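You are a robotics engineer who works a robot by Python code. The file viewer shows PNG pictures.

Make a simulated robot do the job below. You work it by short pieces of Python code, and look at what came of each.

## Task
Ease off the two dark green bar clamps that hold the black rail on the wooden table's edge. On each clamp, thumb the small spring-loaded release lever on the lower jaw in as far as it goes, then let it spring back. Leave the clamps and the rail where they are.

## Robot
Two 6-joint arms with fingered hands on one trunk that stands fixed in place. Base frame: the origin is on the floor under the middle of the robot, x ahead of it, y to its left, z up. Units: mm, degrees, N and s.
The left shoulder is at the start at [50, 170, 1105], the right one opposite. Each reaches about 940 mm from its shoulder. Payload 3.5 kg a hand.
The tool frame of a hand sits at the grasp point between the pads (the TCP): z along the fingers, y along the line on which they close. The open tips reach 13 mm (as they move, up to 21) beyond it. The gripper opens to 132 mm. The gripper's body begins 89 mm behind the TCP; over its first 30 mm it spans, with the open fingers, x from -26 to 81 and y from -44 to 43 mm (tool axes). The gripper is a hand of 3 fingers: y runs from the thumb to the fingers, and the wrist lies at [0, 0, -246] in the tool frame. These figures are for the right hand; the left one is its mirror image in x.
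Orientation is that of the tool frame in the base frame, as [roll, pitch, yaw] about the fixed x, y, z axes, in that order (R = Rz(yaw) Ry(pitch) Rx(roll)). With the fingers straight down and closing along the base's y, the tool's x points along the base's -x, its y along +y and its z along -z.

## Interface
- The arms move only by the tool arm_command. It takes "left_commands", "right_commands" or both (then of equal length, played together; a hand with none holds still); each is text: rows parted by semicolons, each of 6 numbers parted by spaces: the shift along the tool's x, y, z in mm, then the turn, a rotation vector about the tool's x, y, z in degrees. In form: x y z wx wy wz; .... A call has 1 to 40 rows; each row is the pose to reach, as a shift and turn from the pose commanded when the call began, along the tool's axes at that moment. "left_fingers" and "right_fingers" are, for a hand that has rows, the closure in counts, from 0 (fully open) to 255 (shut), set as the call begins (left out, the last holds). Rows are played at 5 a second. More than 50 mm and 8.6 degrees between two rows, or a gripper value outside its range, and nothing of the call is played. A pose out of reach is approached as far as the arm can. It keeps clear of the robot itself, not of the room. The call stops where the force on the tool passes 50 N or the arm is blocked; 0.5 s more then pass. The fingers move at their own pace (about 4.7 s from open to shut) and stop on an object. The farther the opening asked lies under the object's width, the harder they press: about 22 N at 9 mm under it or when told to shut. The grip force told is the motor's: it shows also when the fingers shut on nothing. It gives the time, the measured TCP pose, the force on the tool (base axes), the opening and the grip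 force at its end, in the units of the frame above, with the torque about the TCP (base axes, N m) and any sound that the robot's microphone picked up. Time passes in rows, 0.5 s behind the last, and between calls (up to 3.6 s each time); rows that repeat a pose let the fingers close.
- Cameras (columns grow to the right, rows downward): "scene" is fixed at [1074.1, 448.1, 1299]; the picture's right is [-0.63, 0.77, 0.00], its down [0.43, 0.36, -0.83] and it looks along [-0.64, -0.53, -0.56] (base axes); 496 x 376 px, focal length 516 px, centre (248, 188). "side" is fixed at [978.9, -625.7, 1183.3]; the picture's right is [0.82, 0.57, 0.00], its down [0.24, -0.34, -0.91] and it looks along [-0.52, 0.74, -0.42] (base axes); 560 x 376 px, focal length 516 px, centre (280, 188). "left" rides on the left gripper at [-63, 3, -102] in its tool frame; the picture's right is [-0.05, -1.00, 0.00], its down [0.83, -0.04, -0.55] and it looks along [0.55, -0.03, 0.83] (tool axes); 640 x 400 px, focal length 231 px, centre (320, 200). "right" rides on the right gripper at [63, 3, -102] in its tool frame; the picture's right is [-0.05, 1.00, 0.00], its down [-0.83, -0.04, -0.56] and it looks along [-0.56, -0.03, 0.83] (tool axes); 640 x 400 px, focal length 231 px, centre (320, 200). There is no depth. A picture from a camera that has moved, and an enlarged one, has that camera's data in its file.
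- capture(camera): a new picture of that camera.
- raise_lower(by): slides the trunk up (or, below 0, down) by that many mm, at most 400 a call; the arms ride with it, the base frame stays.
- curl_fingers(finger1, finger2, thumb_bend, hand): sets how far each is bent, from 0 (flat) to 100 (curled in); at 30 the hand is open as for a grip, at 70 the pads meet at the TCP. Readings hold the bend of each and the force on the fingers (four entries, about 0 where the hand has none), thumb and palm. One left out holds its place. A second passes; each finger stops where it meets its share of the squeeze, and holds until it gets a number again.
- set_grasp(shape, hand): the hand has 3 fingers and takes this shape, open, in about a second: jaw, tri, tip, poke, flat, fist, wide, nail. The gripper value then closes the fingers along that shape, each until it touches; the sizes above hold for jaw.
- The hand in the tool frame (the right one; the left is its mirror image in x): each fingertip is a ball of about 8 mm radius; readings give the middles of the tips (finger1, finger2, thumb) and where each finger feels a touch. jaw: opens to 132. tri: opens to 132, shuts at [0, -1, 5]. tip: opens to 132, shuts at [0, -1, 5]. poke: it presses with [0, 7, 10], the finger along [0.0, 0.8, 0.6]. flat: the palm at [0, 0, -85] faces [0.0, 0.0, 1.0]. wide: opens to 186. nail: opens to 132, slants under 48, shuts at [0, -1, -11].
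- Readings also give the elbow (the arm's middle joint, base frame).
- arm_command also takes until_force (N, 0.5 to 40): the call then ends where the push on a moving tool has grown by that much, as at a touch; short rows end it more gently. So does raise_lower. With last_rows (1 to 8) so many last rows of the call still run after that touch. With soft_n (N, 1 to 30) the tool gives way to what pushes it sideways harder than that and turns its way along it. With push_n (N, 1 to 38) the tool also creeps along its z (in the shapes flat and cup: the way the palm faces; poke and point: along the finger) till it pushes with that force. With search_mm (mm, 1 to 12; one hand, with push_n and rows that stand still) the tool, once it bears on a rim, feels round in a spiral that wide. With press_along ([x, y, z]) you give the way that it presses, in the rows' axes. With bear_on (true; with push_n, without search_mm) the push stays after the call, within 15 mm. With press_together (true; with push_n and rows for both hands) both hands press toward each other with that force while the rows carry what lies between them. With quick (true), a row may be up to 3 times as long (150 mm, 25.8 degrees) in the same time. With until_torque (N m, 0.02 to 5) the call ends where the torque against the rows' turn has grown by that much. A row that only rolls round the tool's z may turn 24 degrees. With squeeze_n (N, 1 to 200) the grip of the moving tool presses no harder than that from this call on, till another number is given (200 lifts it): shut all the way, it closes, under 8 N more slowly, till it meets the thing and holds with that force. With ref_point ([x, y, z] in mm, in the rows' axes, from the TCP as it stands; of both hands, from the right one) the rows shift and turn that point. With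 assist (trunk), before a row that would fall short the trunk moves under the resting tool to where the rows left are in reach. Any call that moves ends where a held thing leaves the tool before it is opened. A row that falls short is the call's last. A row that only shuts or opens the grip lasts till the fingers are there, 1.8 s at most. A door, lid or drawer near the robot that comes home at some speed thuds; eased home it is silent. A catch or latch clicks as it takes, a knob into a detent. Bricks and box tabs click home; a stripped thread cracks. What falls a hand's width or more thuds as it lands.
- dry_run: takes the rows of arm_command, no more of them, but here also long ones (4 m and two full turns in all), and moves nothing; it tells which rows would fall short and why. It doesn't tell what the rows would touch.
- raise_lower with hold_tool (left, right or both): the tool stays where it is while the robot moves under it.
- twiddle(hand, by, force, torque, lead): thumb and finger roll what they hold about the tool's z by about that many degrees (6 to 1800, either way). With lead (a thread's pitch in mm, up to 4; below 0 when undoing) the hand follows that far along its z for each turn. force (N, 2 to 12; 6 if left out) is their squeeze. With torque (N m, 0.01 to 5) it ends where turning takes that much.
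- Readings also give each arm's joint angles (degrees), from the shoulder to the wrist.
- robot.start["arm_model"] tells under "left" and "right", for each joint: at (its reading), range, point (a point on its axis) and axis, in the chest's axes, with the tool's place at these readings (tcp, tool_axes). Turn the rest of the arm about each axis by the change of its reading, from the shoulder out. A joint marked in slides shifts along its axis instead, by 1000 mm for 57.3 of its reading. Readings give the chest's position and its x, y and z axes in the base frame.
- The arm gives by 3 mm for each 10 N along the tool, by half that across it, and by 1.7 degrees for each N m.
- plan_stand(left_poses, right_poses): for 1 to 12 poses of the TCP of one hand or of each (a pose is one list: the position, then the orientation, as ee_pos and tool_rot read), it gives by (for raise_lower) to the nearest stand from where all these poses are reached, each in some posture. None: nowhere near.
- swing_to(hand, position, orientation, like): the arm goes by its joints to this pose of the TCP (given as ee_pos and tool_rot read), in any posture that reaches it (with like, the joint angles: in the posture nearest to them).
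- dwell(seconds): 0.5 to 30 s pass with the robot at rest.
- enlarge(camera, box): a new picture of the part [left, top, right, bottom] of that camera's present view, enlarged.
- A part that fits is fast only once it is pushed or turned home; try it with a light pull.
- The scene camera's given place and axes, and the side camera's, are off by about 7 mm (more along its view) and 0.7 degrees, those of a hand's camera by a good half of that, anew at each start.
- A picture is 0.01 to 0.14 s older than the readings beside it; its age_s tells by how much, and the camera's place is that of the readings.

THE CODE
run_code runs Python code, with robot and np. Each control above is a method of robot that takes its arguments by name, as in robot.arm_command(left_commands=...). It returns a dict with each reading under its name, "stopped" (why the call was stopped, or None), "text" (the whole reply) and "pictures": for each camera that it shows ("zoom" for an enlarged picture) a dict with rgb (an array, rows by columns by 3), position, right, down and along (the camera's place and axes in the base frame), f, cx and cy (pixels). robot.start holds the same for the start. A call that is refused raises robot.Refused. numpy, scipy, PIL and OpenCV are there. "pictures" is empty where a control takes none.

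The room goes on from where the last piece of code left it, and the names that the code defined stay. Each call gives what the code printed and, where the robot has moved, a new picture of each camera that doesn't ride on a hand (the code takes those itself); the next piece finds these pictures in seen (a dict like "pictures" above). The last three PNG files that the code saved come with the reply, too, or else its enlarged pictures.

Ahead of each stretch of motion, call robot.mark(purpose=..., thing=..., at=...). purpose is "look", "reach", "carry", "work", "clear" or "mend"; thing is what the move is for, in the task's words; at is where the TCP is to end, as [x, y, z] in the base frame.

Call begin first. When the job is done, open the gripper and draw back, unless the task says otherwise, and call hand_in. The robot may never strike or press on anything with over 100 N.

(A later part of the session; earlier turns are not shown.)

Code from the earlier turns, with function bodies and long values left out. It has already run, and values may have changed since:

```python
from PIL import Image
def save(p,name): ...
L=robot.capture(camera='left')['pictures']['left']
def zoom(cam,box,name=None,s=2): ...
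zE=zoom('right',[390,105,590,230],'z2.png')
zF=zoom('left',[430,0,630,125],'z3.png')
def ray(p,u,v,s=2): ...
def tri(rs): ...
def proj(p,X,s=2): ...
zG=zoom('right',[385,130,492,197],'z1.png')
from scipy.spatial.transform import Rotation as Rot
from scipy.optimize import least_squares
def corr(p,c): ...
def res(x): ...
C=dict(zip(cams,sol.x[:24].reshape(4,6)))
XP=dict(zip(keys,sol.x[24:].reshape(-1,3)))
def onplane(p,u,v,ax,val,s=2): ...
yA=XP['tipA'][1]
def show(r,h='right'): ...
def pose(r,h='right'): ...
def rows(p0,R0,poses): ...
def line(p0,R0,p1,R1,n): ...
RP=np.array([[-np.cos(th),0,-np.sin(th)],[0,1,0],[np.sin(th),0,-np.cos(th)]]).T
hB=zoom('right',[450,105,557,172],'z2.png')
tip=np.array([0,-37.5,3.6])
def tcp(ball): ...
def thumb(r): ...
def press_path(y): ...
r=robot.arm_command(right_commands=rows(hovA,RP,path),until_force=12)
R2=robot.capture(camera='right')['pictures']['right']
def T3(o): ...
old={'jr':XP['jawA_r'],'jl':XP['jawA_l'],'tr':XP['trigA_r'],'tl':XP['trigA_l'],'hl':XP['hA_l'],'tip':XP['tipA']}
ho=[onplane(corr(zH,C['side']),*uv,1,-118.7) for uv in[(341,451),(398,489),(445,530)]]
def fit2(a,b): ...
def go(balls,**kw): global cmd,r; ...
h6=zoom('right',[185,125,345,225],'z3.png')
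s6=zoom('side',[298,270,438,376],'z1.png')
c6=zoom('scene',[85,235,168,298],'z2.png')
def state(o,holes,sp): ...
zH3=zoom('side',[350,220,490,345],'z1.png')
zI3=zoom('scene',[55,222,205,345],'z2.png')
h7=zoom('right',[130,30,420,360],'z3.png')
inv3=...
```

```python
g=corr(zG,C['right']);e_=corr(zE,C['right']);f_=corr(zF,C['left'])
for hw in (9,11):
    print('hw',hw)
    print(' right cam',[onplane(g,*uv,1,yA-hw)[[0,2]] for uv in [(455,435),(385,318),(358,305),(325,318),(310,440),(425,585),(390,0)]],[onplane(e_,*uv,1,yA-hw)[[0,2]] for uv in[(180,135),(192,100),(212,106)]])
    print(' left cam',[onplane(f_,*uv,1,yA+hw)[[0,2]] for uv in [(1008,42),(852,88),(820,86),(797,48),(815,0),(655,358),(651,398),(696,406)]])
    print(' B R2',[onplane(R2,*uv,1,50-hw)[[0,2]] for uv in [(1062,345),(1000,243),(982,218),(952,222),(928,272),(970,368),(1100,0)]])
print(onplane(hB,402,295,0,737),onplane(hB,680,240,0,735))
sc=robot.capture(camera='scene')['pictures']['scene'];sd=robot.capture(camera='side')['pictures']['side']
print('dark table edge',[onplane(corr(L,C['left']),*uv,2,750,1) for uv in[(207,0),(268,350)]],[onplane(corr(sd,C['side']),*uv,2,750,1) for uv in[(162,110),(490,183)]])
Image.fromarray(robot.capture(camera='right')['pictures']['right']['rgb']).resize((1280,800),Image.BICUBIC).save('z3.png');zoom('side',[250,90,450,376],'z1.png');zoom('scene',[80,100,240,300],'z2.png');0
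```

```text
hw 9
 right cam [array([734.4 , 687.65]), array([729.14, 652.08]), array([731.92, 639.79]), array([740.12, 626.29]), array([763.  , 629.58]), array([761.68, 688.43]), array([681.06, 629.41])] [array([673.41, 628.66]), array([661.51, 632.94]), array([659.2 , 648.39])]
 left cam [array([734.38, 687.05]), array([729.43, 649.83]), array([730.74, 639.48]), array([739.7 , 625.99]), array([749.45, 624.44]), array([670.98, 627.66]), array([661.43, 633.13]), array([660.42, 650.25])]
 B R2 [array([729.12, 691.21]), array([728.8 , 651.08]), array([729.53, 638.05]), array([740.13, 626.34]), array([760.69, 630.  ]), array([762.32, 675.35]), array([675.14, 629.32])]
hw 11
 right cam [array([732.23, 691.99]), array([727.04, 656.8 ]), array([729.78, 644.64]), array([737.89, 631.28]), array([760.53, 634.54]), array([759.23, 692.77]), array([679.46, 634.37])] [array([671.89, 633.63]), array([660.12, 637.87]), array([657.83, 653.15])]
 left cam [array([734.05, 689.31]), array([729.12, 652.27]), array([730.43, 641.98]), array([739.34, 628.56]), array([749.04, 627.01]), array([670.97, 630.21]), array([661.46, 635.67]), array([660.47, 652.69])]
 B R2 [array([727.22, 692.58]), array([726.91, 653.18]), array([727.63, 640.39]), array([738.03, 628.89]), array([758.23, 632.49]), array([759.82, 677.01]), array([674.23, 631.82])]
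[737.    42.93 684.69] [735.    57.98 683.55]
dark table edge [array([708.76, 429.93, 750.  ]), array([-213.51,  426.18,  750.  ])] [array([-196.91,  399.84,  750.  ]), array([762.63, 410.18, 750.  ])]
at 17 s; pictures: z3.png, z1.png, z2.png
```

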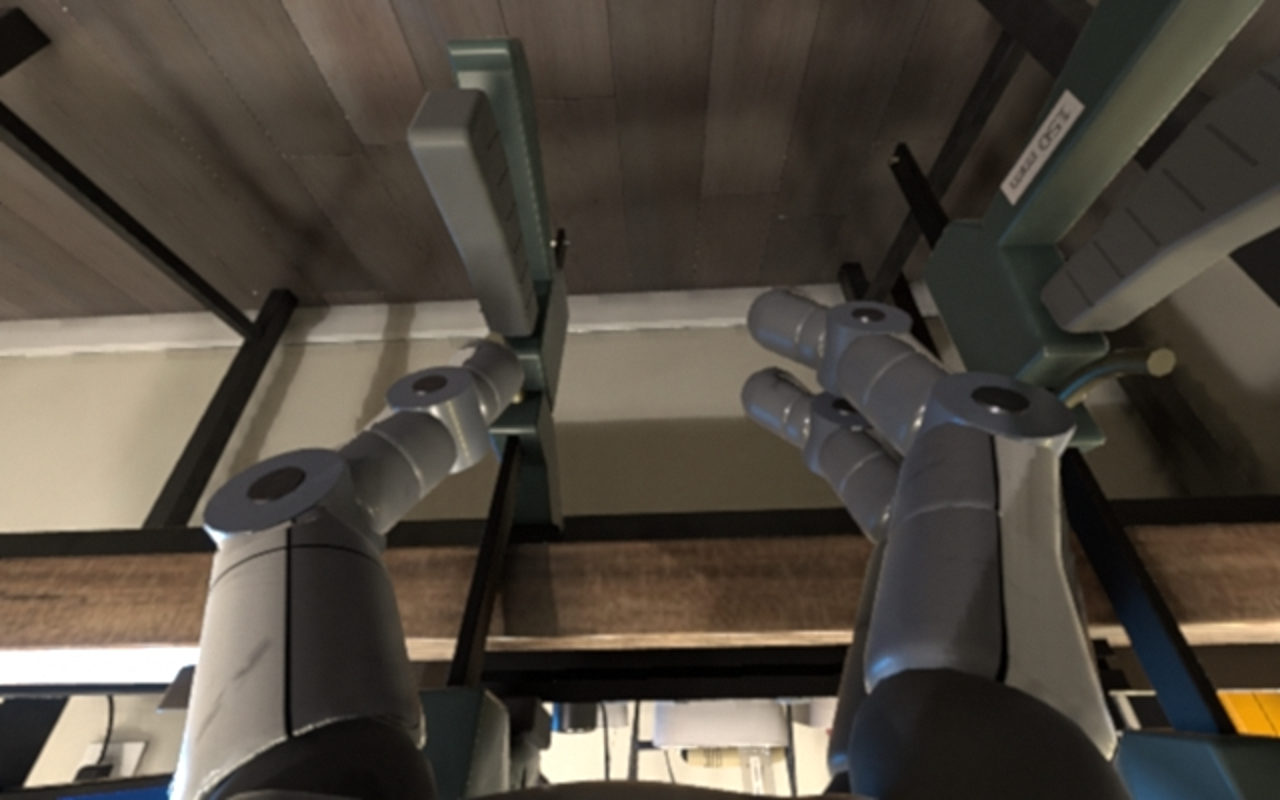

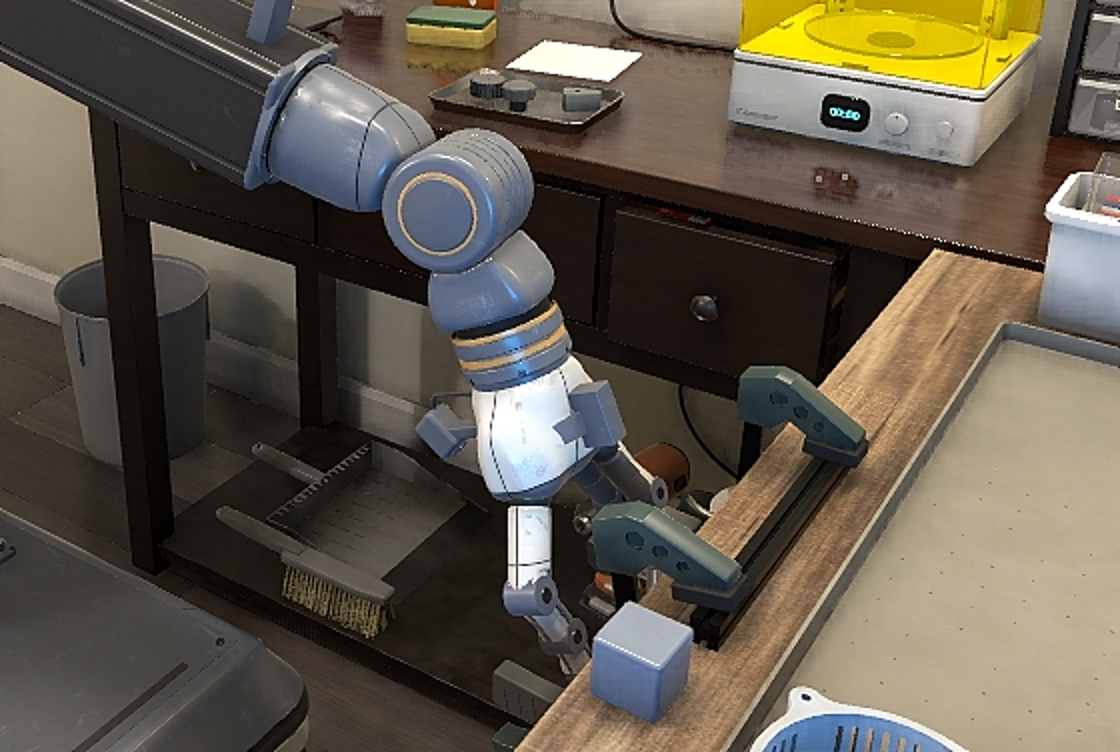

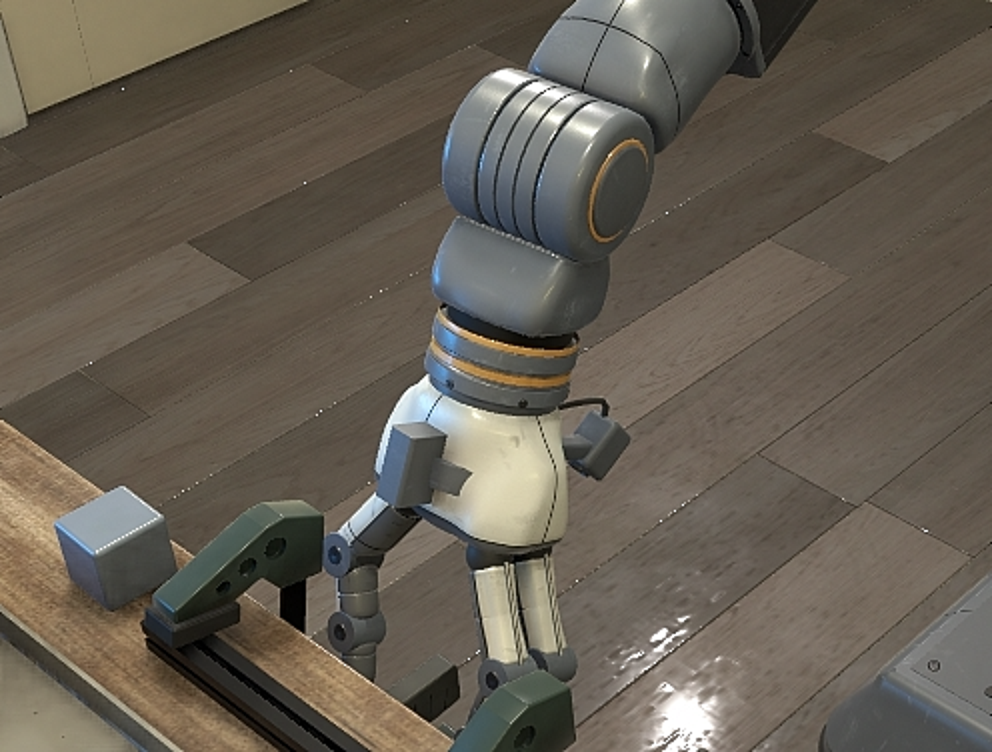

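```python
OFF=np.array([1.3,3.3,0])
def Rpinch(psi,rho,side):
    psi,rho=np.radians([psi,rho]);Y=np.array([-np.sin(rho),0,-np.cos(rho)])
    Z=np.cos(psi)*np.array([np.cos(rho),0,-np.sin(rho)])+side*np.sin(psi)*np.array([0,1,0])
    return np.array([np.cross(Y,Z),Y,Z]).T
eul=lambda Rm:Rot.from_matrix(Rm).as_euler('xyz',degrees=True)
RA=Rpinch(68,-5,1);RB=Rpinch(68,5.5,-1)
gA=np.array([734,-103.5,691])-RA@[0,-39,3.6];gB=np.array([726,53.3,703])-RB@[0,-37,3.6]
print(gA,eul(RA),gB,eul(RB))
print(robot.plan_stand(right_poses=[list(gA)+list(eul(RA)),list(gA-50*RA[:,2])+list(eul(RA))],left_poses=[list(gB)+list(eul(RB)),list(gB-50*RB[:,2])+list(eul(RB))])['text'])
AM=robot.start['arm_model']
def fk(h,q,cz):
    m=AM[h];T=np.eye(4)
    for i in range(7):
        a=np.array(m['axis'][i]);
        if not a.any():continue
        d=q[i]-m['at'][i];J=np.eye(4)
        if m['slides'][i]:J[:3,3]=a*d*1000/57.3
        else:
            J[:3,:3]=Rot.from_rotvec(a*np.radians(d)).as_matrix();P=np.array(m['point'][i]);J[:3,3]=P-J[:3,:3]@P
        T=T@J
    return T[:3,:3]@m['tcp']+T[:3,3]+[0,0,cz],T[:3,:3]@np.array(m['tool_axes']).T
def ik(h,p,Rm,q0,cz):
    def f(q):
        a,b=fk(h,q,cz);return np.r_[a-p,Rot.from_matrix(b.T@Rm).as_rotvec()*200,(q-q0)*1e-3]
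    return least_squares(f,np.array(q0,float)).x
# simple clearance model
def handpts(h,half):
    s=1 if h=='right' else -1;P=[]
    k1=57.5+(half-37.5)*.25;k2=45+(half-37.5)*.75
    for x,sg in((0,-1),(12,1),(-12,1)):
        ch=np.array([[x,sg*28,-85],[x,sg*k1,-45],[x,sg*k2,-13],[x,sg*half,4]])
        for a,b,rr in zip(ch[:-1],ch[1:],(12,11,9)):
            P+=[np.r_[a+(b-a)*t,rr] for t in np.linspace(0,1,5)]
    P+=[[0,y,z,30] for y in(-16,16) for z in(-105,-125)]+[[0,0,z,40] for z in(-160,-190)]+[[0,0,-246,58]]+[[s*65,3,z,22] for z in(-105,-118)]+[[-s*42,0,z,18] for z in(-102,-122)]
    return np.array(P,float)
def boxd(P,lo,hi): return np.linalg.norm(np.maximum(np.maximum(np.array(lo)-P,P-np.array(hi)),0),axis=1)
def clampd(P,yc,tilt=0,slide=0,shift=0):
    Q=P-OFF;z=((Q[:,0]-798)+1j*(Q[:,2]-762))*np.exp(-1j*np.radians(tilt));Q=np.c_[z.real+798+shift,Q[:,1]-yc,z.imag+762-shift*.28]
    d=[boxd(Q,[745,-10,765],[825,10,801]),boxd(Q,[750,-3,555],[766,3,770])]
    Q=Q+[0,0,slide]
    d+=[boxd(Q,[659,-9,627],[765,9,652]),boxd(Q,[666,-8,660],[765,8,690]),boxd(Q,[666,-8,660],[685,8,695]),boxd(Q,[717,-3.5,690],[724,3.5,703]),boxd(Q,[745,-10,688],[825,10,707])]
    return np.min(d,0)
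stA=dict(yc=-107,tilt=11.9,slide=7.4,shift=5);stB=dict(yc=50)
def clear(h,p,Rm,half):
    H=handpts(h,half);P=p+H[:,:3]@Rm.T
    return np.array([(d-H[:,3]).min() for d in(clampd(P,**stA),clampd(P,**stB),boxd(P,[767,-1200,718],[1400,400,752]),boxd(P,[-300,395,0],[900,900,750]))])
from scipy.interpolate import CubicSpline
def spline(pts,R0,R1,n,r0=0.,r1=1.):
    pts=np.array(pts,float);u=np.r_[0,np.cumsum(np.linalg.norm(np.diff(pts,axis=0),axis=1))];u/=u[-1]
    cs=CubicSpline(u,pts,bc_type='natural');rv=Rot.from_matrix(R0.T@R1).as_rotvec();o=[]
    def ease(t,a=.2):
        t=np.clip(t,0,1);v=1/(1-a)
        return v*t*t/(2*a) if t<a else 1-v*(1-t)**2/(2*a) if t>1-a else v*(t-a/2)
    for i in range(1,n+1):
        t=i/n;o.append((cs(ease(t)),R0@Rot.from_rotvec(rv*ease((t-r0)/(r1-r0))).as_matrix()))
    return o
up=np.array([690,-75,740.]);preA=gA-30*RA[:,2]
pathA=spline([up,[660,-130,725],[668,-185,680],gA-65*RA[:,2],preA],RP,RA,28,0,.9)
print('turn',np.degrees(Rot.from_matrix(RP.T@RA).magnitude()))
q=np.array(r['right_joint angles'])
for p_,R_ in pathA:
    q=ik('right',p_,R_,q,1105.6-230);print(p_.round(),q.round(),clear('right',p_,R_,52).round())
```

```text
[ 736.06 -106.84  652.03] [-88.12  -4.64 -22.08] [721.11  56.64 666.3 ] [ -92.07   -5.1  -157.91]
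by: -400.0
turn 150.6418813190041
[689. -76. 740.] [-10.  99.  -0.   7.  -4. -74. -80.] [ 46.  69.  56. 398.]
[688. -78. 740.] [-10.  99.  -0.   7.  -5. -72. -82.] [ 46.  71.  59. 401.]
[686. -82. 739.] [-10.  98.  -0.   6.  -5. -69. -85.] [ 48.  74.  64. 404.]
[682. -87. 738.] [ -9.  98.  -0.   5.  -5. -65. -89.] [ 49.  78.  67. 409.]
[678. -93. 737.] [ -8.  96.  -0.   4.  -5. -59. -94.] [ 52.  85.  68. 416.]
[ 673. -102.  735.] [  -7.   95.   -0.    2.   -3.  -52. -102.] [ 56.  91.  69. 425.]
[ 668. -110.  732.] [  -5.   93.   -0.    1.    1.  -46. -111.] [ 55.  98.  70. 436.]
[ 664. -119.  729.] [  -3.   90.   -0.    0.    7.  -39. -122.] [ 49. 107.  71. 448.]
[ 660. -128.  726.] [  -0.   88.   -0.   -1.   17.  -32. -138.] [ 45. 118.  73. 462.]
[ 658. -138.  721.] [   3.   85.   -0.   -1.   32.  -28. -159.] [ 42. 129.  73. 475.]
[ 656. -148.  716.] [   6.   81.   -0.   -1.   51.  -27. -184.] [ 41. 142.  74. 488.]
[ 656. -158.  710.] [  10.   78.   -0.   -1.   69.  -30. -208.] [ 42. 154.  74. 501.]
[ 656. -166.  703.] [  13.   75.   -0.   -0.   82.  -36. -226.] [ 41. 165.  74. 512.]
[ 658. -174.  696.] [  16.   73.   -0.    1.   89.  -42. -240.] [ 43. 175.  73. 523.]
[ 662. -180.  689.] [  19.   71.   -0.    2.   93.  -49. -250.] [ 46. 183.  71. 533.]
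[ 667. -184.  682.] [  21.   70.   -0.    3.   96.  -56. -259.] [ 49. 190.  68. 540.]
[ 674. -186.  674.] [  22.   69.   -0.    5.   97.  -62. -266.] [ 48. 195.  64. 546.]
[ 682. -186.  667.] [  22.   68.   -0.    7.   97.  -68. -272.] [ 45. 198.  59. 549.]
[ 690. -183.  661.] [  23.   68.   -0.    8.   97.  -73. -277.] [ 43. 199.  54. 550.]
[ 699. -179.  656.] [  22.   68.   -0.   10.   96.  -78. -283.] [ 41. 199.  51. 549.]
[ 707. -173.  652.] [  22.   68.   -0.   11.   95.  -82. -287.] [ 38. 196.  48. 545.]
[ 713. -165.  649.] [  21.   68.   -0.   12.   94.  -85. -291.] [ 32. 191.  45. 540.]
[ 718. -157.  649.] [  20.   69.   -0.   13.   93.  -87. -293.] [ 25. 185.  44. 533.]
[ 721. -149.  649.] [  20.   69.   -0.   14.   93.  -88. -295.] [ 19. 178.  42. 526.]
[ 723. -143.  650.] [  19.   69.   -0.   14.   93.  -88. -296.] [ 13. 172.  41. 521.]
[ 724. -138.  651.] [  19.   69.   -0.   14.   93.  -88. -296.] [  9. 168.  40. 516.]
[ 725. -136.  651.] [  18.   69.   -0.   14.   93.  -87. -296.] [  6. 165.  39. 513.]
[ 725. -135.  651.] [  18.   69.   -0.   14.   93.  -87. -296.] [  5. 164.  39. 512.]
at 17 s; pictures: scene, side
```

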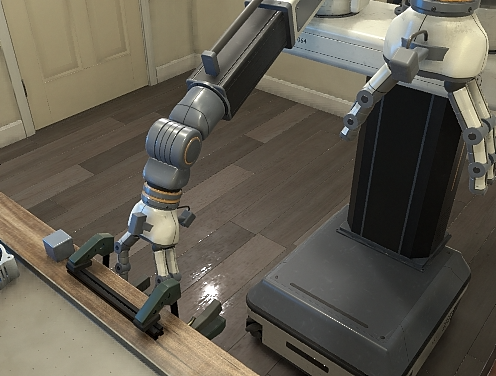

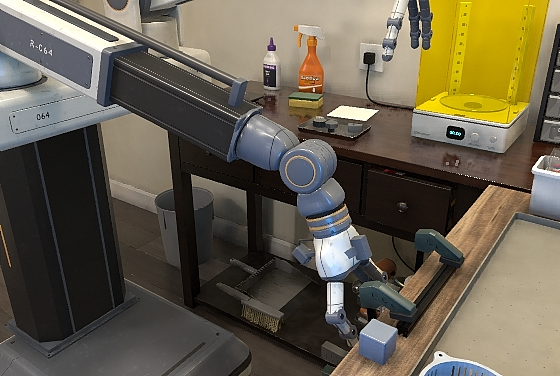

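```python
for psi in(50,60,68):
    RA_=Rpinch(psi,-5,1);RB_=Rpinch(psi,5.5,-1)
    a=robot.plan_stand(right_poses=[list(gA)+list(eul(RA_)),list(gA-50*RA_[:,2])+list(eul(RA_))])['text']
    b=robot.plan_stand(left_poses=[list(gB)+list(eul(RB_)),list(gB-50*RB_[:,2])+list(eul(RB_))])['text']
    print(psi,a,b)
    for dz in(200,300,400):print('  ',dz,ik('left',gB,RB_,np.array([10,80,0,10,80,-80,80.]),1105.6-dz).round(),ik('right',gA,RA_,np.array([18,70,0,14,93,-87,64.]),1105.6-dz).round())
dl=zoom('left',[170,0,370,250],'z1.png');ds=zoom('side',[240,120,500,290],'z2.png')
```

```text
50 by: -400.0 by: -300.0
   200 [  8.  67.  -0.   8. 100. -60.  69.] [ 13.  64.  -0.  11. 105. -68.  56.]
   300 [  8.  76.   0.   7.  94. -59.  81.] [ 13.  73.   0.   9. 102. -66.  66.]
   400 [  8.  87.   0.   6.  88. -58.  93.] [ 13.  83.  -0.   7.  97. -64.  77.]
60 by: -400.0 by: -400.0
   200 [ 10.  68.  -0.  11.  95. -71.  72.] [ 15.  66.   0.  13.  99. -77.  60.]
   300 [ 10.  77.   0.   9.  92. -70.  82.] [ 15.  74.   0.  11.  97. -76.  69.]
   400 [ 10.  87.  -0.   8.  88. -70.  93.] [ 15.  84.   0.  10.  94. -75.  78.]
68 by: -400.0 by: -400.0
   200 [ 11.  69.  -0.  12.  92. -79.  74.] [ 16.  67.   0.  14.  94. -85.  62.]
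   300 [ 11.  77.   0.  11.  90. -79.  83.] [ 16.  75.  -0.  13.  93. -84.  70.]
   400 [ 11.  87.   0.  10.  88. -79.  92.] [ 16.  84.   0.  12.  93. -84.  79.]
at 17 s; pictures: scene, side, z1.png, z2.png
```

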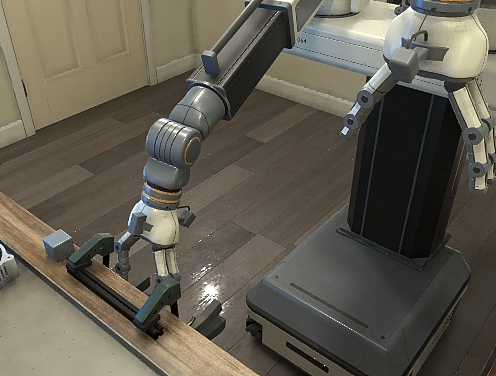

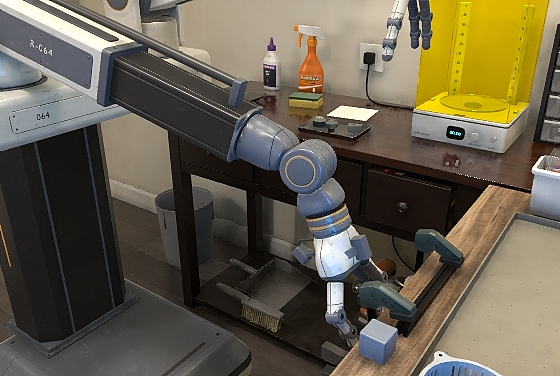

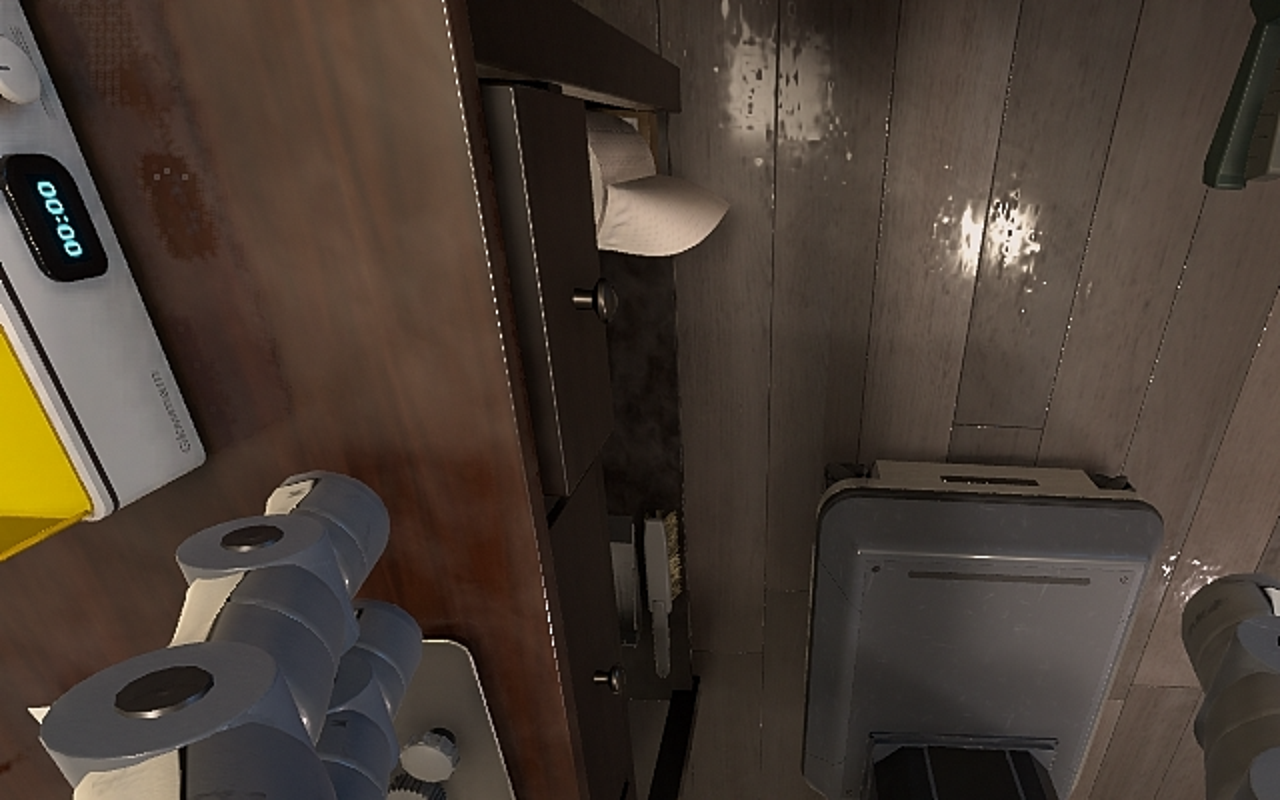

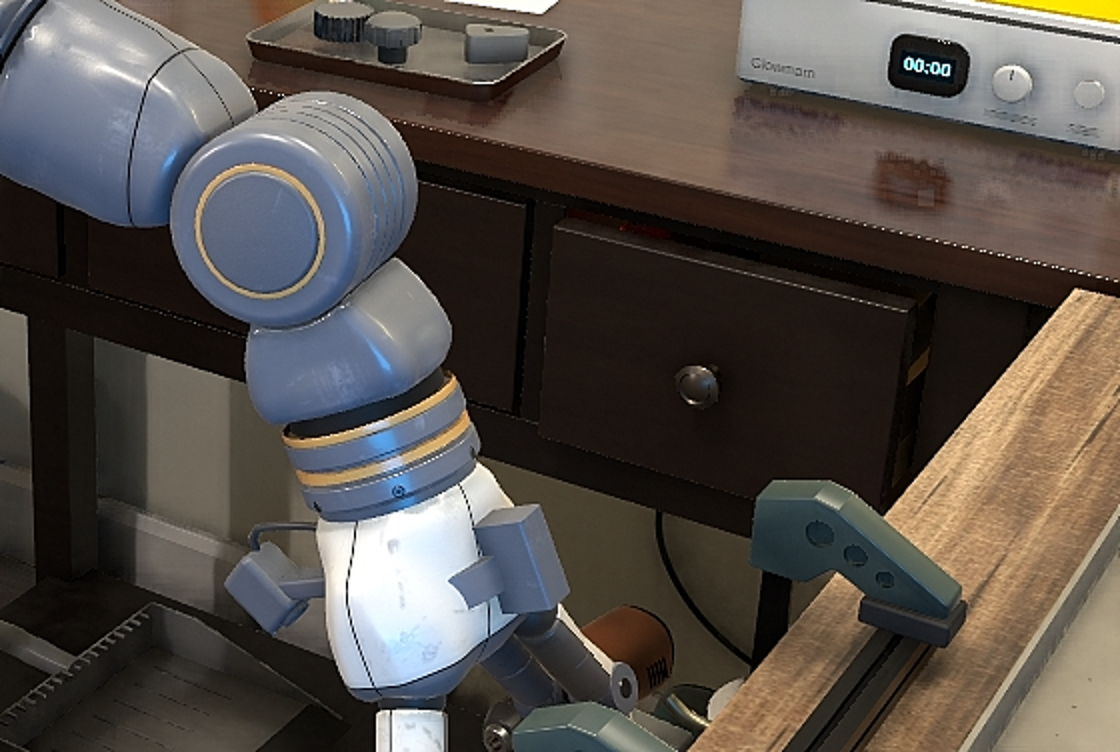

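```python
print('knob',T3([('left',dl,614,300),('side',ds,693,386)]))
print('drawer corners',T3([('left',dl,513,87),('side',ds,908,312)]),T3([('left',dl,567,494),('side',ds,555,227)]))
pL,RL=pose(r,'left')
RB=Rpinch(58,5.5,-1);gB=np.array([726,53.3,703])-RB@[0,-37,3.6]
preB=gB-25*RB[:,2];print('wrist',preB-246*RB[:,2])
# reach at the present trunk height for the same poses shifted up = reach with a lowered trunk
for dz in(200,250,300):
    pth=spline([pL,preB-60*RB[:,2]+[-30,-20,dz+10],preB+[0,0,dz]],RL,RB,20)+[(gB+[0,0,dz],RB)]
    print(dz,robot.dry_run(left_commands=rows(pL,RL,pth))['text'])
```

```text
knob (array([585.9, 393.9, 649.6]), [array([ 1.1,  0.4, -0.1]), array([-1.1, -0.4,  0.1])])
drawer corners (array([684., 418., 710.]), [array([0., 0., 0.]), array([-0., -0., -0.])]) (array([487.6, 418.9, 709. ]), [array([ 0.8,  0.2, -0.3]), array([-0.8, -0.2,  0.3])])
wrist [577.61 286.17 680.12]
200 every row is in reach
left fingertips at the last pose, as now bent (base frame): [[726.0, 58.0, 793.0], [706.0, 45.0, 795.0], [729.0, 53.0, 943.0]]
250 every row is in reach
left fingertips at the last pose, as now bent (base frame): [[726.0, 58.0, 843.0], [706.0, 45.0, 845.0], [729.0, 53.0, 993.0]]
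300 every row is in reach
left fingertips at the last pose, as now bent (base frame): [[726.0, 58.0, 893.0], [706.0, 45.0, 895.0], [729.0, 53.0, 1043.0]]
at 17 s; pictures: scene, side
```

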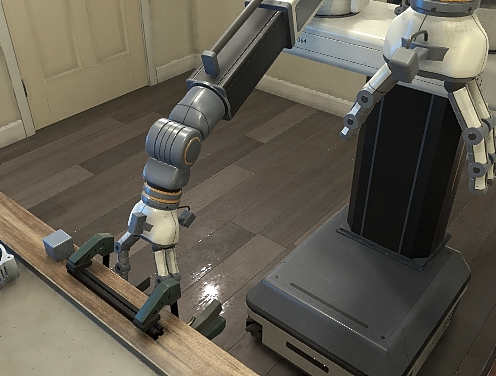

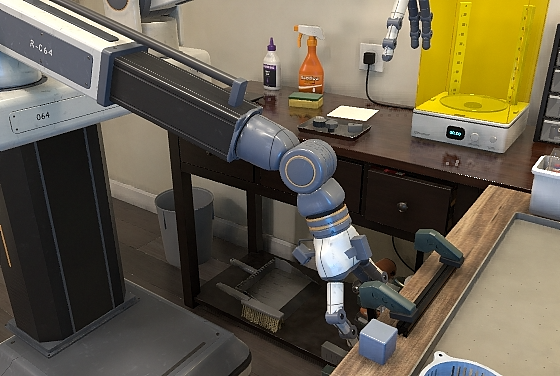

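```python
up=np.array([690,-72,742.])
robot.mark(purpose='clear',thing='release lever of the right-hand bar clamp',at=up.tolist())
ub=up+RP@tip
go([[731.6,-103.5,690],[731,-103.5,695],[728,-103.7,702],[721,-104.5,711],[711,-106,721],[701,-107.8,730],[694,-109,736.5],ub])
robot.mark(purpose='reach',thing='release lever of the left-hand bar clamp',at=preB.round(1).tolist())
r=robot.raise_lower(by=-240,hold_tool='right');show(r);show(r,'left');print(r['chest position'])
zH4=zoom('side',[298,220,490,376],'z1.png');zI4=zoom('scene',[55,222,205,345],'z2.png')
pL,RL=pose(r,'left');cz=r['chest position'][2]
pathB=spline([pL,[650,150,700],gB-60*RB[:,2],preB],RL,RB,22,0.05,.95)
q=np.array(r['left_joint angles'])
for p_,R_ in pathB:
    q=ik('left',p_,R_,q,cz);print(p_.round(),q.round(),clear('left',p_,R_,52).round())
print(robot.dry_run(left_commands=rows(pL,RL,pathB))['text'])
```

```text
t 18.7 stopped None | cmd [690. -72. 742.] tcp [690.2, -73.3, 742.3] [-179.9, 24.9, 180.0] thumb [ 692.   -111.71  739.13] [-0.3, -38.4, 3.7]
  F [0.1, -0.2, 1.0] None [0.0, 0.1, 0.0, 0.0, 0.0, 0.0] None []
t 22.9 stopped None
  right_ee_pos [690.2, -72.3, 742.9]
  right_tool_rot [-179.9, 24.9, 180.0]
  right_ft_force [0.8, -1.2, -0.8]
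  right_wrist_torque [-0.01, -0.01, 0.01]
  right_finger_gap 59.7
  right_finger_force 0.1
  right_shape jaw
  right_bend [52.0, 52.0, 52.0]
  right_finger forces [0.1, 0.1, 0.0, 0.0, 0.0, 0.1]
  right_fingertips [[12.1, 37.1, 4.9], [-12.1, 37.4, 5.4], [-0.3, -38.4, 3.7]]
  right_joint angles [-10.3, 100.5, 0.0, 7.6, -4.6, -75.9, -79.5]
  right_elbow [492.2, -89.3, 950.1]
  trunk travel left (down, up) [-350.0, 360.0]
t 22.9 stopped None
  left_ee_pos [606.7, 287.2, 784.8]
  left_tool_rot [-180.0, -0.1, -180.0]
  left_ft_force [-0.3, 0.0, -0.3]
  left_wrist_torque [0.01, -0.02, -0.01]
  left_finger_gap 131.9
  left_finger_force 0.1
  left_shape jaw
  left_bend [30.0, 30.0, 30.0]
  left_finger forces [0.0, 0.0, 0.0, 0.1, 0.1, 0.0]
  left_fingertips [[-12.1, 74.7, 5.6], [12.3, 74.6, 4.9], [0.2, -74.8, 4.2]]
  left_joint angles [11.8, 106.3, 0.0, 9.8, 0.0, -106.3, 78.2]
  left_elbow [510.9, 268.0, 1003.4]
  trunk travel left (down, up) [-350.0, 360.0]
[0.9, -0.1, 866.0]
[607. 286. 784.] [  12.  106.    0.   10.   -0. -106.   78.] [333. 192. 142.  56.]
[608. 281. 782.] [  11.  106.    0.   10.    1. -106.   79.] [329. 187. 141.  59.]
[609. 273. 777.] [  12.  105.    0.   10.    3. -105.   80.] [322. 179. 139.  64.]
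[610. 262. 772.] [  12.  105.   -0.   10.    6. -105.   82.] [314. 168. 135.  70.]
[612. 249. 765.] [  13.  104.    0.    9.   11. -103.   84.] [303. 155. 129.  78.]
[615. 235. 757.] [  14.  103.    0.    9.   17. -102.   85.] [291. 142. 123.  82.]
[618. 222. 750.] [  14.  101.    0.    9.   22. -100.   87.] [280. 130. 116.  89.]
[621. 209. 742.] [ 15. 100.   0.   8.  28. -97.  88.] [269. 118. 109.  98.]
[625. 197. 735.] [ 16.  98.   0.   8.  33. -95.  89.] [258. 107. 101. 110.]
[630. 185. 727.] [ 17.  95.   0.   8.  38. -92.  89.] [248.  96.  93. 111.]
[635. 173. 719.] [ 17.  93.   0.   7.  44. -89.  89.] [238.  86.  85. 100.]
[641. 162. 710.] [ 18.  90.   0.   7.  49. -87.  89.] [229.  76.  77.  76.]
[648. 152. 702.] [ 18.  87.   0.   7.  55. -84.  88.] [221.  67.  71.  51.]
[657. 142. 693.] [ 18.  84.   0.   7.  61. -81.  86.] [213.  59.  67.  28.]
[666. 133. 684.] [ 18.  81.   0.   7.  67. -79.  84.] [207.  51.  63.  11.]
[675. 123. 677.] [ 17.  78.   0.   8.  73. -77.  82.] [200.  44.  59.   7.]
[685. 113. 671.] [ 16.  76.   0.   8.  80. -75.  80.] [193.  38.  58.  14.]
[693. 101. 668.] [ 15.  73.   0.   8.  86. -73.  78.] [183.  27.  57.  25.]
[699.  91. 667.] [ 14.  72.   0.   8.  90. -72.  77.] [170.  15.  51.  36.]
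[704.  84. 667.] [ 13.  71.   0.   9.  93. -71.  76.] [160.   7.  47.  44.]
[706.  79. 668.] [ 13.  71.   0.   9.  94. -71.  76.] [155.   4.  44.  49.]
[707.  78. 668.] [ 12.  71.   0.   9.  94. -71.  76.] [154.   3.  44.  51.]
every row is in reach
left fingertips at the last pose, as now bent (base frame): [[712.0, 79.0, 594.0], [692.0, 66.0, 596.0], [715.0, 74.0, 743.0]]
at 23 s; pictures: scene, side, z1.png, z2.png
```

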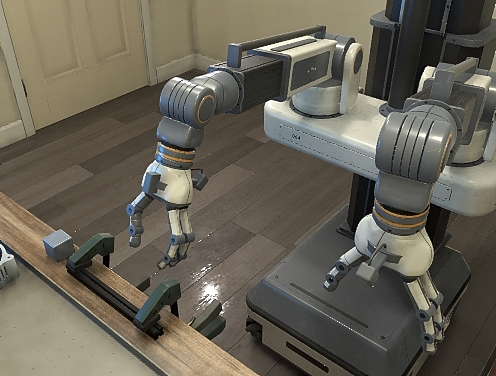

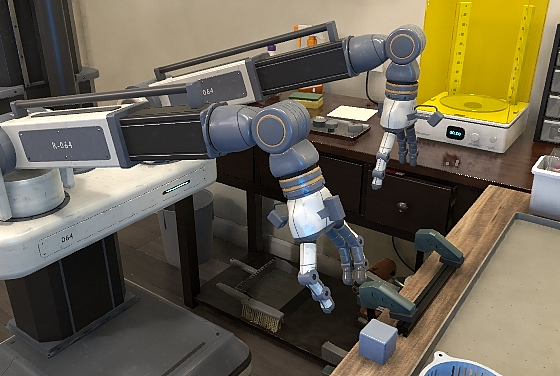

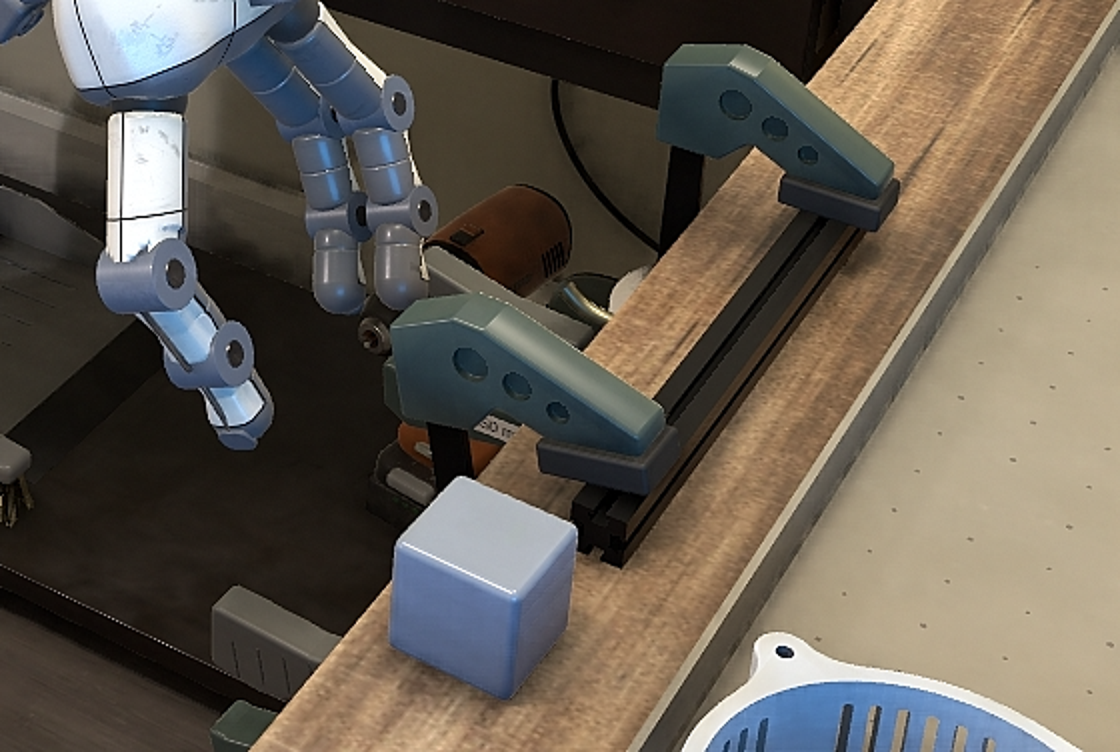

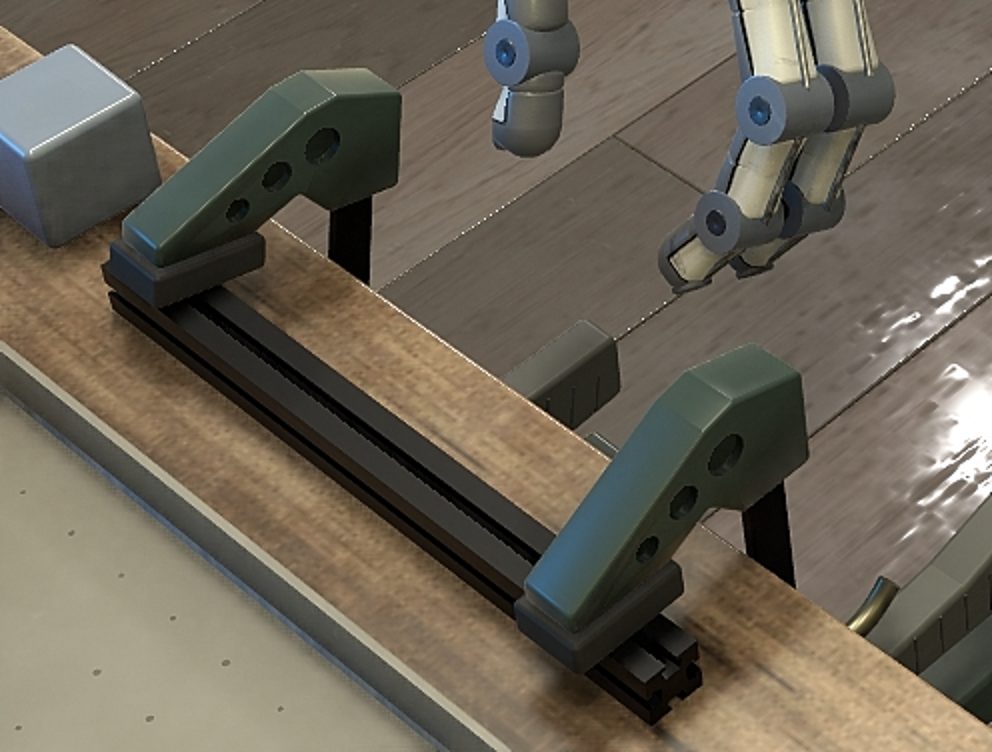

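```python
RB=Rpinch(56,5.5,-1);gB=np.array([726,53.3,703])-RB@[0,-37,3.6]
preB=gB-26*RB[:,2]+[0,0,-2]
pathB=spline([pL,[632,160,712],[674,106,674],preB],RL,RB,22,0.05,1)
q=np.array(r['left_joint angles'])
for p_,R_ in pathB[8:]:
    q=ik('left',p_,R_,q,cz);print(p_.round(),q.round(),clear('left',p_,R_,54).round())
print(robot.dry_run(left_commands=rows(pL,RL,pathB))['text'])
```

```text
[619. 195. 735.] [ 15.  98.  -0.   8.  31. -95.  89.] [256. 105. 107. 111.]
[623. 182. 727.] [ 16.  96.   0.   7.  36. -92.  90.] [245.  94. 100. 119.]
[627. 170. 719.] [ 16.  94.   0.   7.  41. -89.  90.] [235.  83.  93. 114.]
[633. 159. 711.] [ 17.  91.   0.   7.  46. -86.  90.] [225.  73.  87.  92.]
[639. 147. 702.] [ 17.  89.   0.   7.  51. -83.  89.] [216.  62.  81.  70.]
[647. 137. 694.] [ 17.  86.   0.   6.  57. -80.  88.] [207.  53.  77.  49.]
[655. 126. 686.] [ 16.  83.   0.   7.  63. -78.  86.] [198.  44.  74.  33.]
[664. 116. 679.] [ 16.  80.   0.   7.  69. -75.  84.] [191.  37.  69.  25.]
[674. 106. 674.] [ 15.  77.   0.   7.  75. -73.  82.] [184.  31.  65.  27.]
[685.  96. 670.] [ 14.  75.   0.   7.  81. -71.  80.] [177.  26.  62.  35.]
[694.  88. 668.] [ 14.  73.   0.   8.  87. -70.  78.] [169.  16.  55.  43.]
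[701.  82. 667.] [ 13.  72.  -0.   8.  91. -69.  76.] [160.   9.  49.  49.]
[705.  79. 666.] [ 12.  71.  -0.   8.  94. -69.  75.] [155.   7.  46.  54.]
[706.  78. 666.] [ 12.  70.  -0.   8.  94. -69.  75.] [154.   6.  45.  55.]
every row is in reach
left fingertips at the last pose, as now bent (base frame): [[710.0, 80.0, 592.0], [691.0, 66.0, 594.0], [714.0, 74.0, 741.0]]
at 23 s; pictures: scene, side
```

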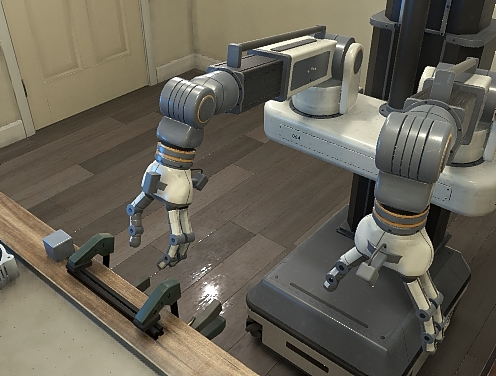

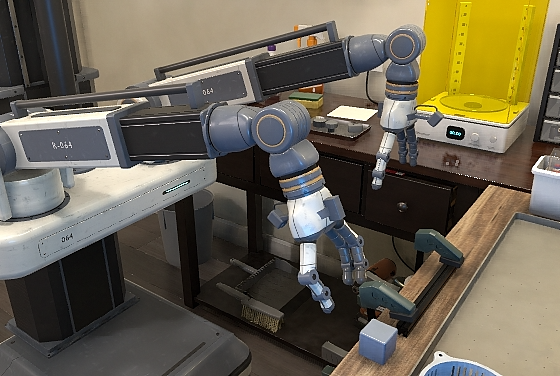

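```python
robot.mark(purpose='reach',thing='release lever of the left-hand bar clamp',at=preB.round(1).tolist())
r=robot.arm_command(left_commands=rows(pL,RL,pathB),left_fingers=78);show(r,'left')
def tips(r,h):
    p,Rm=pose(r,h);return p+np.array(r[h+'_fingertips'])@Rm.T
print(preB,tips(r,'left'))
L1=robot.capture(camera='left')['pictures']['left'];Image.fromarray(L1['rgb']).resize((1280,800),Image.BICUBIC).save('z1.png')
r1=zoom('right',[400,30,640,230],'z2.png');c7=zoom('scene',[160,270,270,365],'z3.png')
```

```text
t 28.3 stopped None
  left_ee_pos [704.6, 76.3, 667.0]
  left_tool_rot [-92.9, -4.6, -145.8]
  left_ft_force [-0.3, 0.2, 0.0]
  left_wrist_torque [-0.02, -0.03, -0.01]
  left_finger_gap 91.1
  left_finger_force 0.1
  left_shape jaw
  left_bend [42.0, 42.0, 43.0]
  left_finger forces [0.0, 0.1, 0.0, 0.1, 0.0, 0.0]
  left_fingertips [[-12.0, 54.7, 7.0], [12.2, 53.8, 5.2], [0.3, -55.1, 4.3]]
  left_joint angles [12.2, 70.6, 0.0, 8.0, 94.6, -68.5, 74.8]
  left_elbow [472.1, 260.1, 714.4]
  trunk travel left (down, up) [-350.0, 360.0]
[705.98  77.84 665.76] [[713.22  77.05 611.23]
 [692.35  64.99 614.16]
 [711.97  72.75 721.66]]
at 28 s; pictures: scene, side, z1.png, z2.png, z3.png
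```

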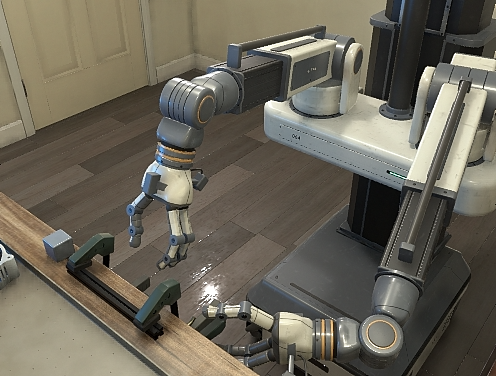

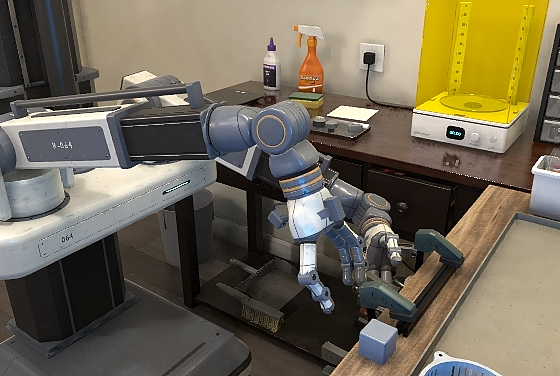

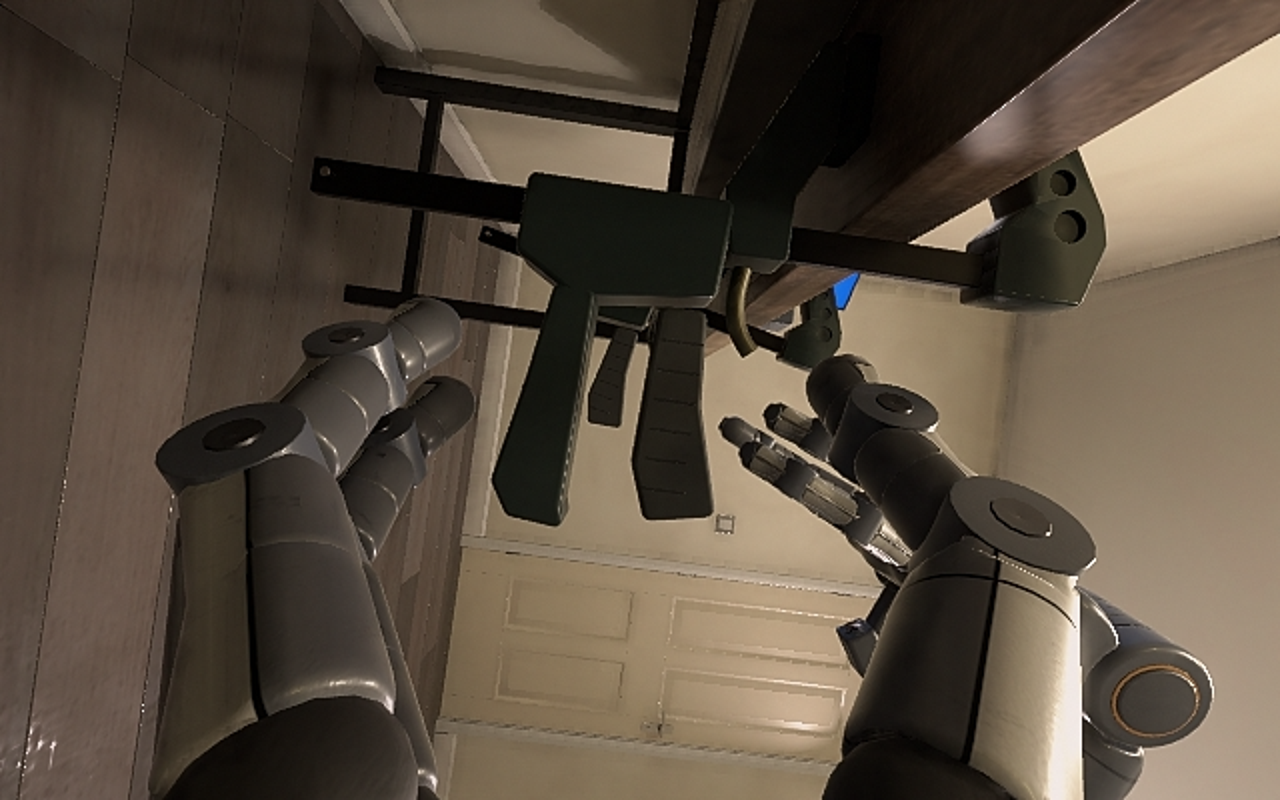

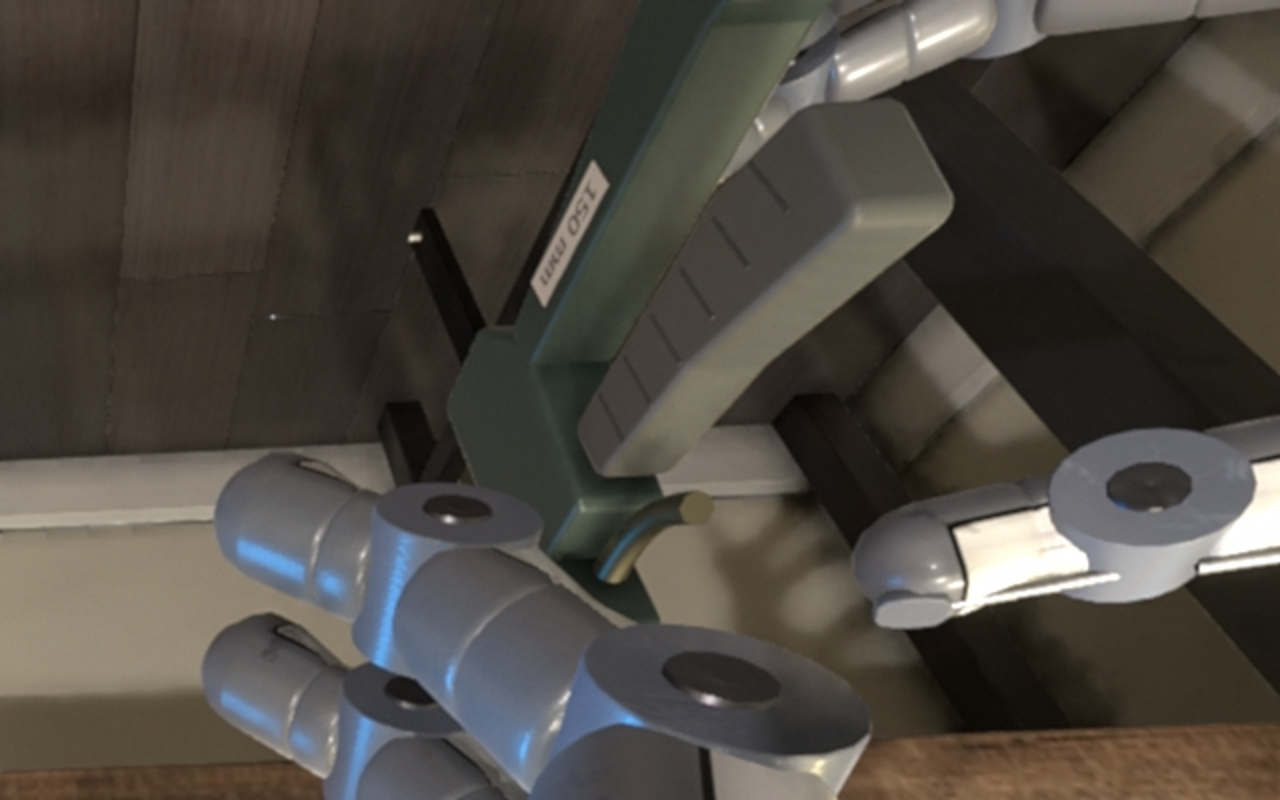

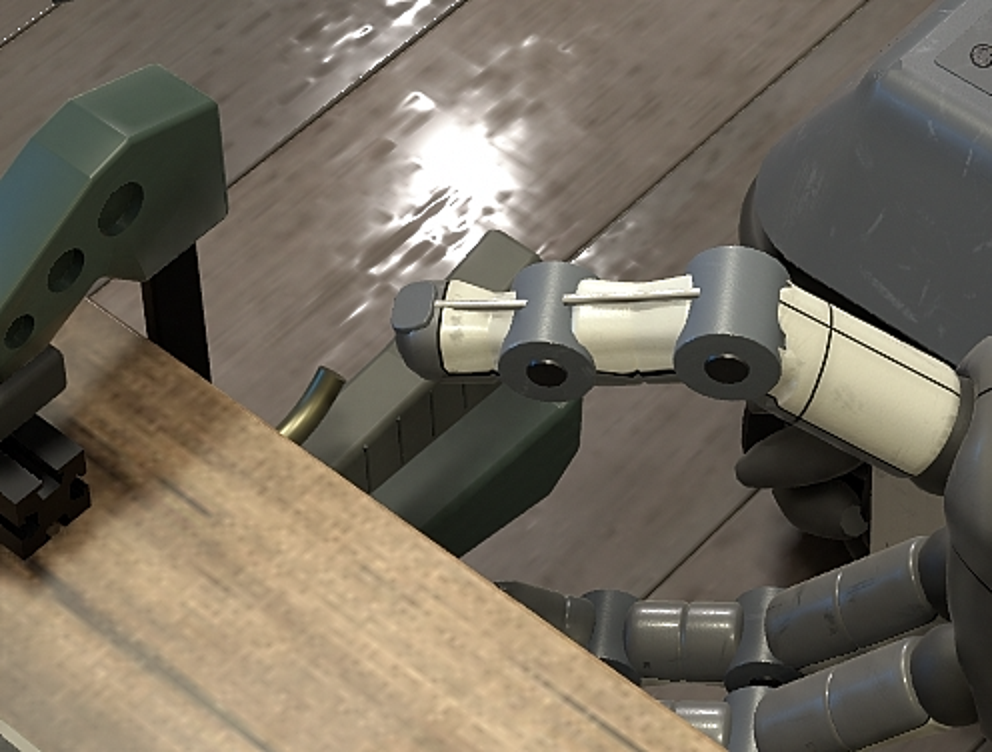

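```python
tb,e=T3([(None,L1,842,387),(None,r1,912,563),('scene',c7,442,330)]);print('ball',tb,e)
tl,e=T3([(None,L1,750,353),(None,r1,695,508),('scene',c7,333,374)]);print('lever',tl,e)
print('reading',tips(r,'left')[2])
print('profile',[onplane(L1,*uv,1,tl[1]+9)[[0,2]] for uv in[(555,287),(517,252),(532,173),(492,480),(505,515),(558,525),(712,297),(710,513)]])
print('lever',[onplane(L1,*uv,1,tl[1])[[0,2]] for uv in[(750,353),(742,268)]])
print('finger1',onplane(L1,427,328,1,tips(r,'left')[0][1]+tb[1]-tips(r,'left')[2][1]),'finger2',onplane(L1,445,404,1,tips(r,'left')[1][1]+tb[1]-tips(r,'left')[2][1]))
l0=zoom('left',[310,110,430,185],'z1.png')
```

```text
ball [711.8  71.5 721.1] [array([-1. , -0.2, -0.2]), array([ 1.3, -0.7,  0.6]), array([-0.3,  0.9, -0.4])]
lever [720.3  50.2 700.5] [array([-0.7, -0.4, -1. ]), array([ 1. , -0.1,  1.1]), array([-0.3,  0.4, -0.1])]
reading [711.97  72.75 721.66]
profile [array([729.47, 636.25]), array([738.16, 623.64]), array([762.24, 624.71]), array([669.91, 625.88]), array([660.13, 631.14]), array([659.25, 647.09]), array([733.4 , 683.34]), array([668.8 , 691.75])]
lever [array([719.59, 699.4 ]), array([746.37, 693.05])]
finger1 [710.25  75.81 607.98] finger2 [690.59  63.74 610.77]
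at 28 s; pictures: z1.png
```

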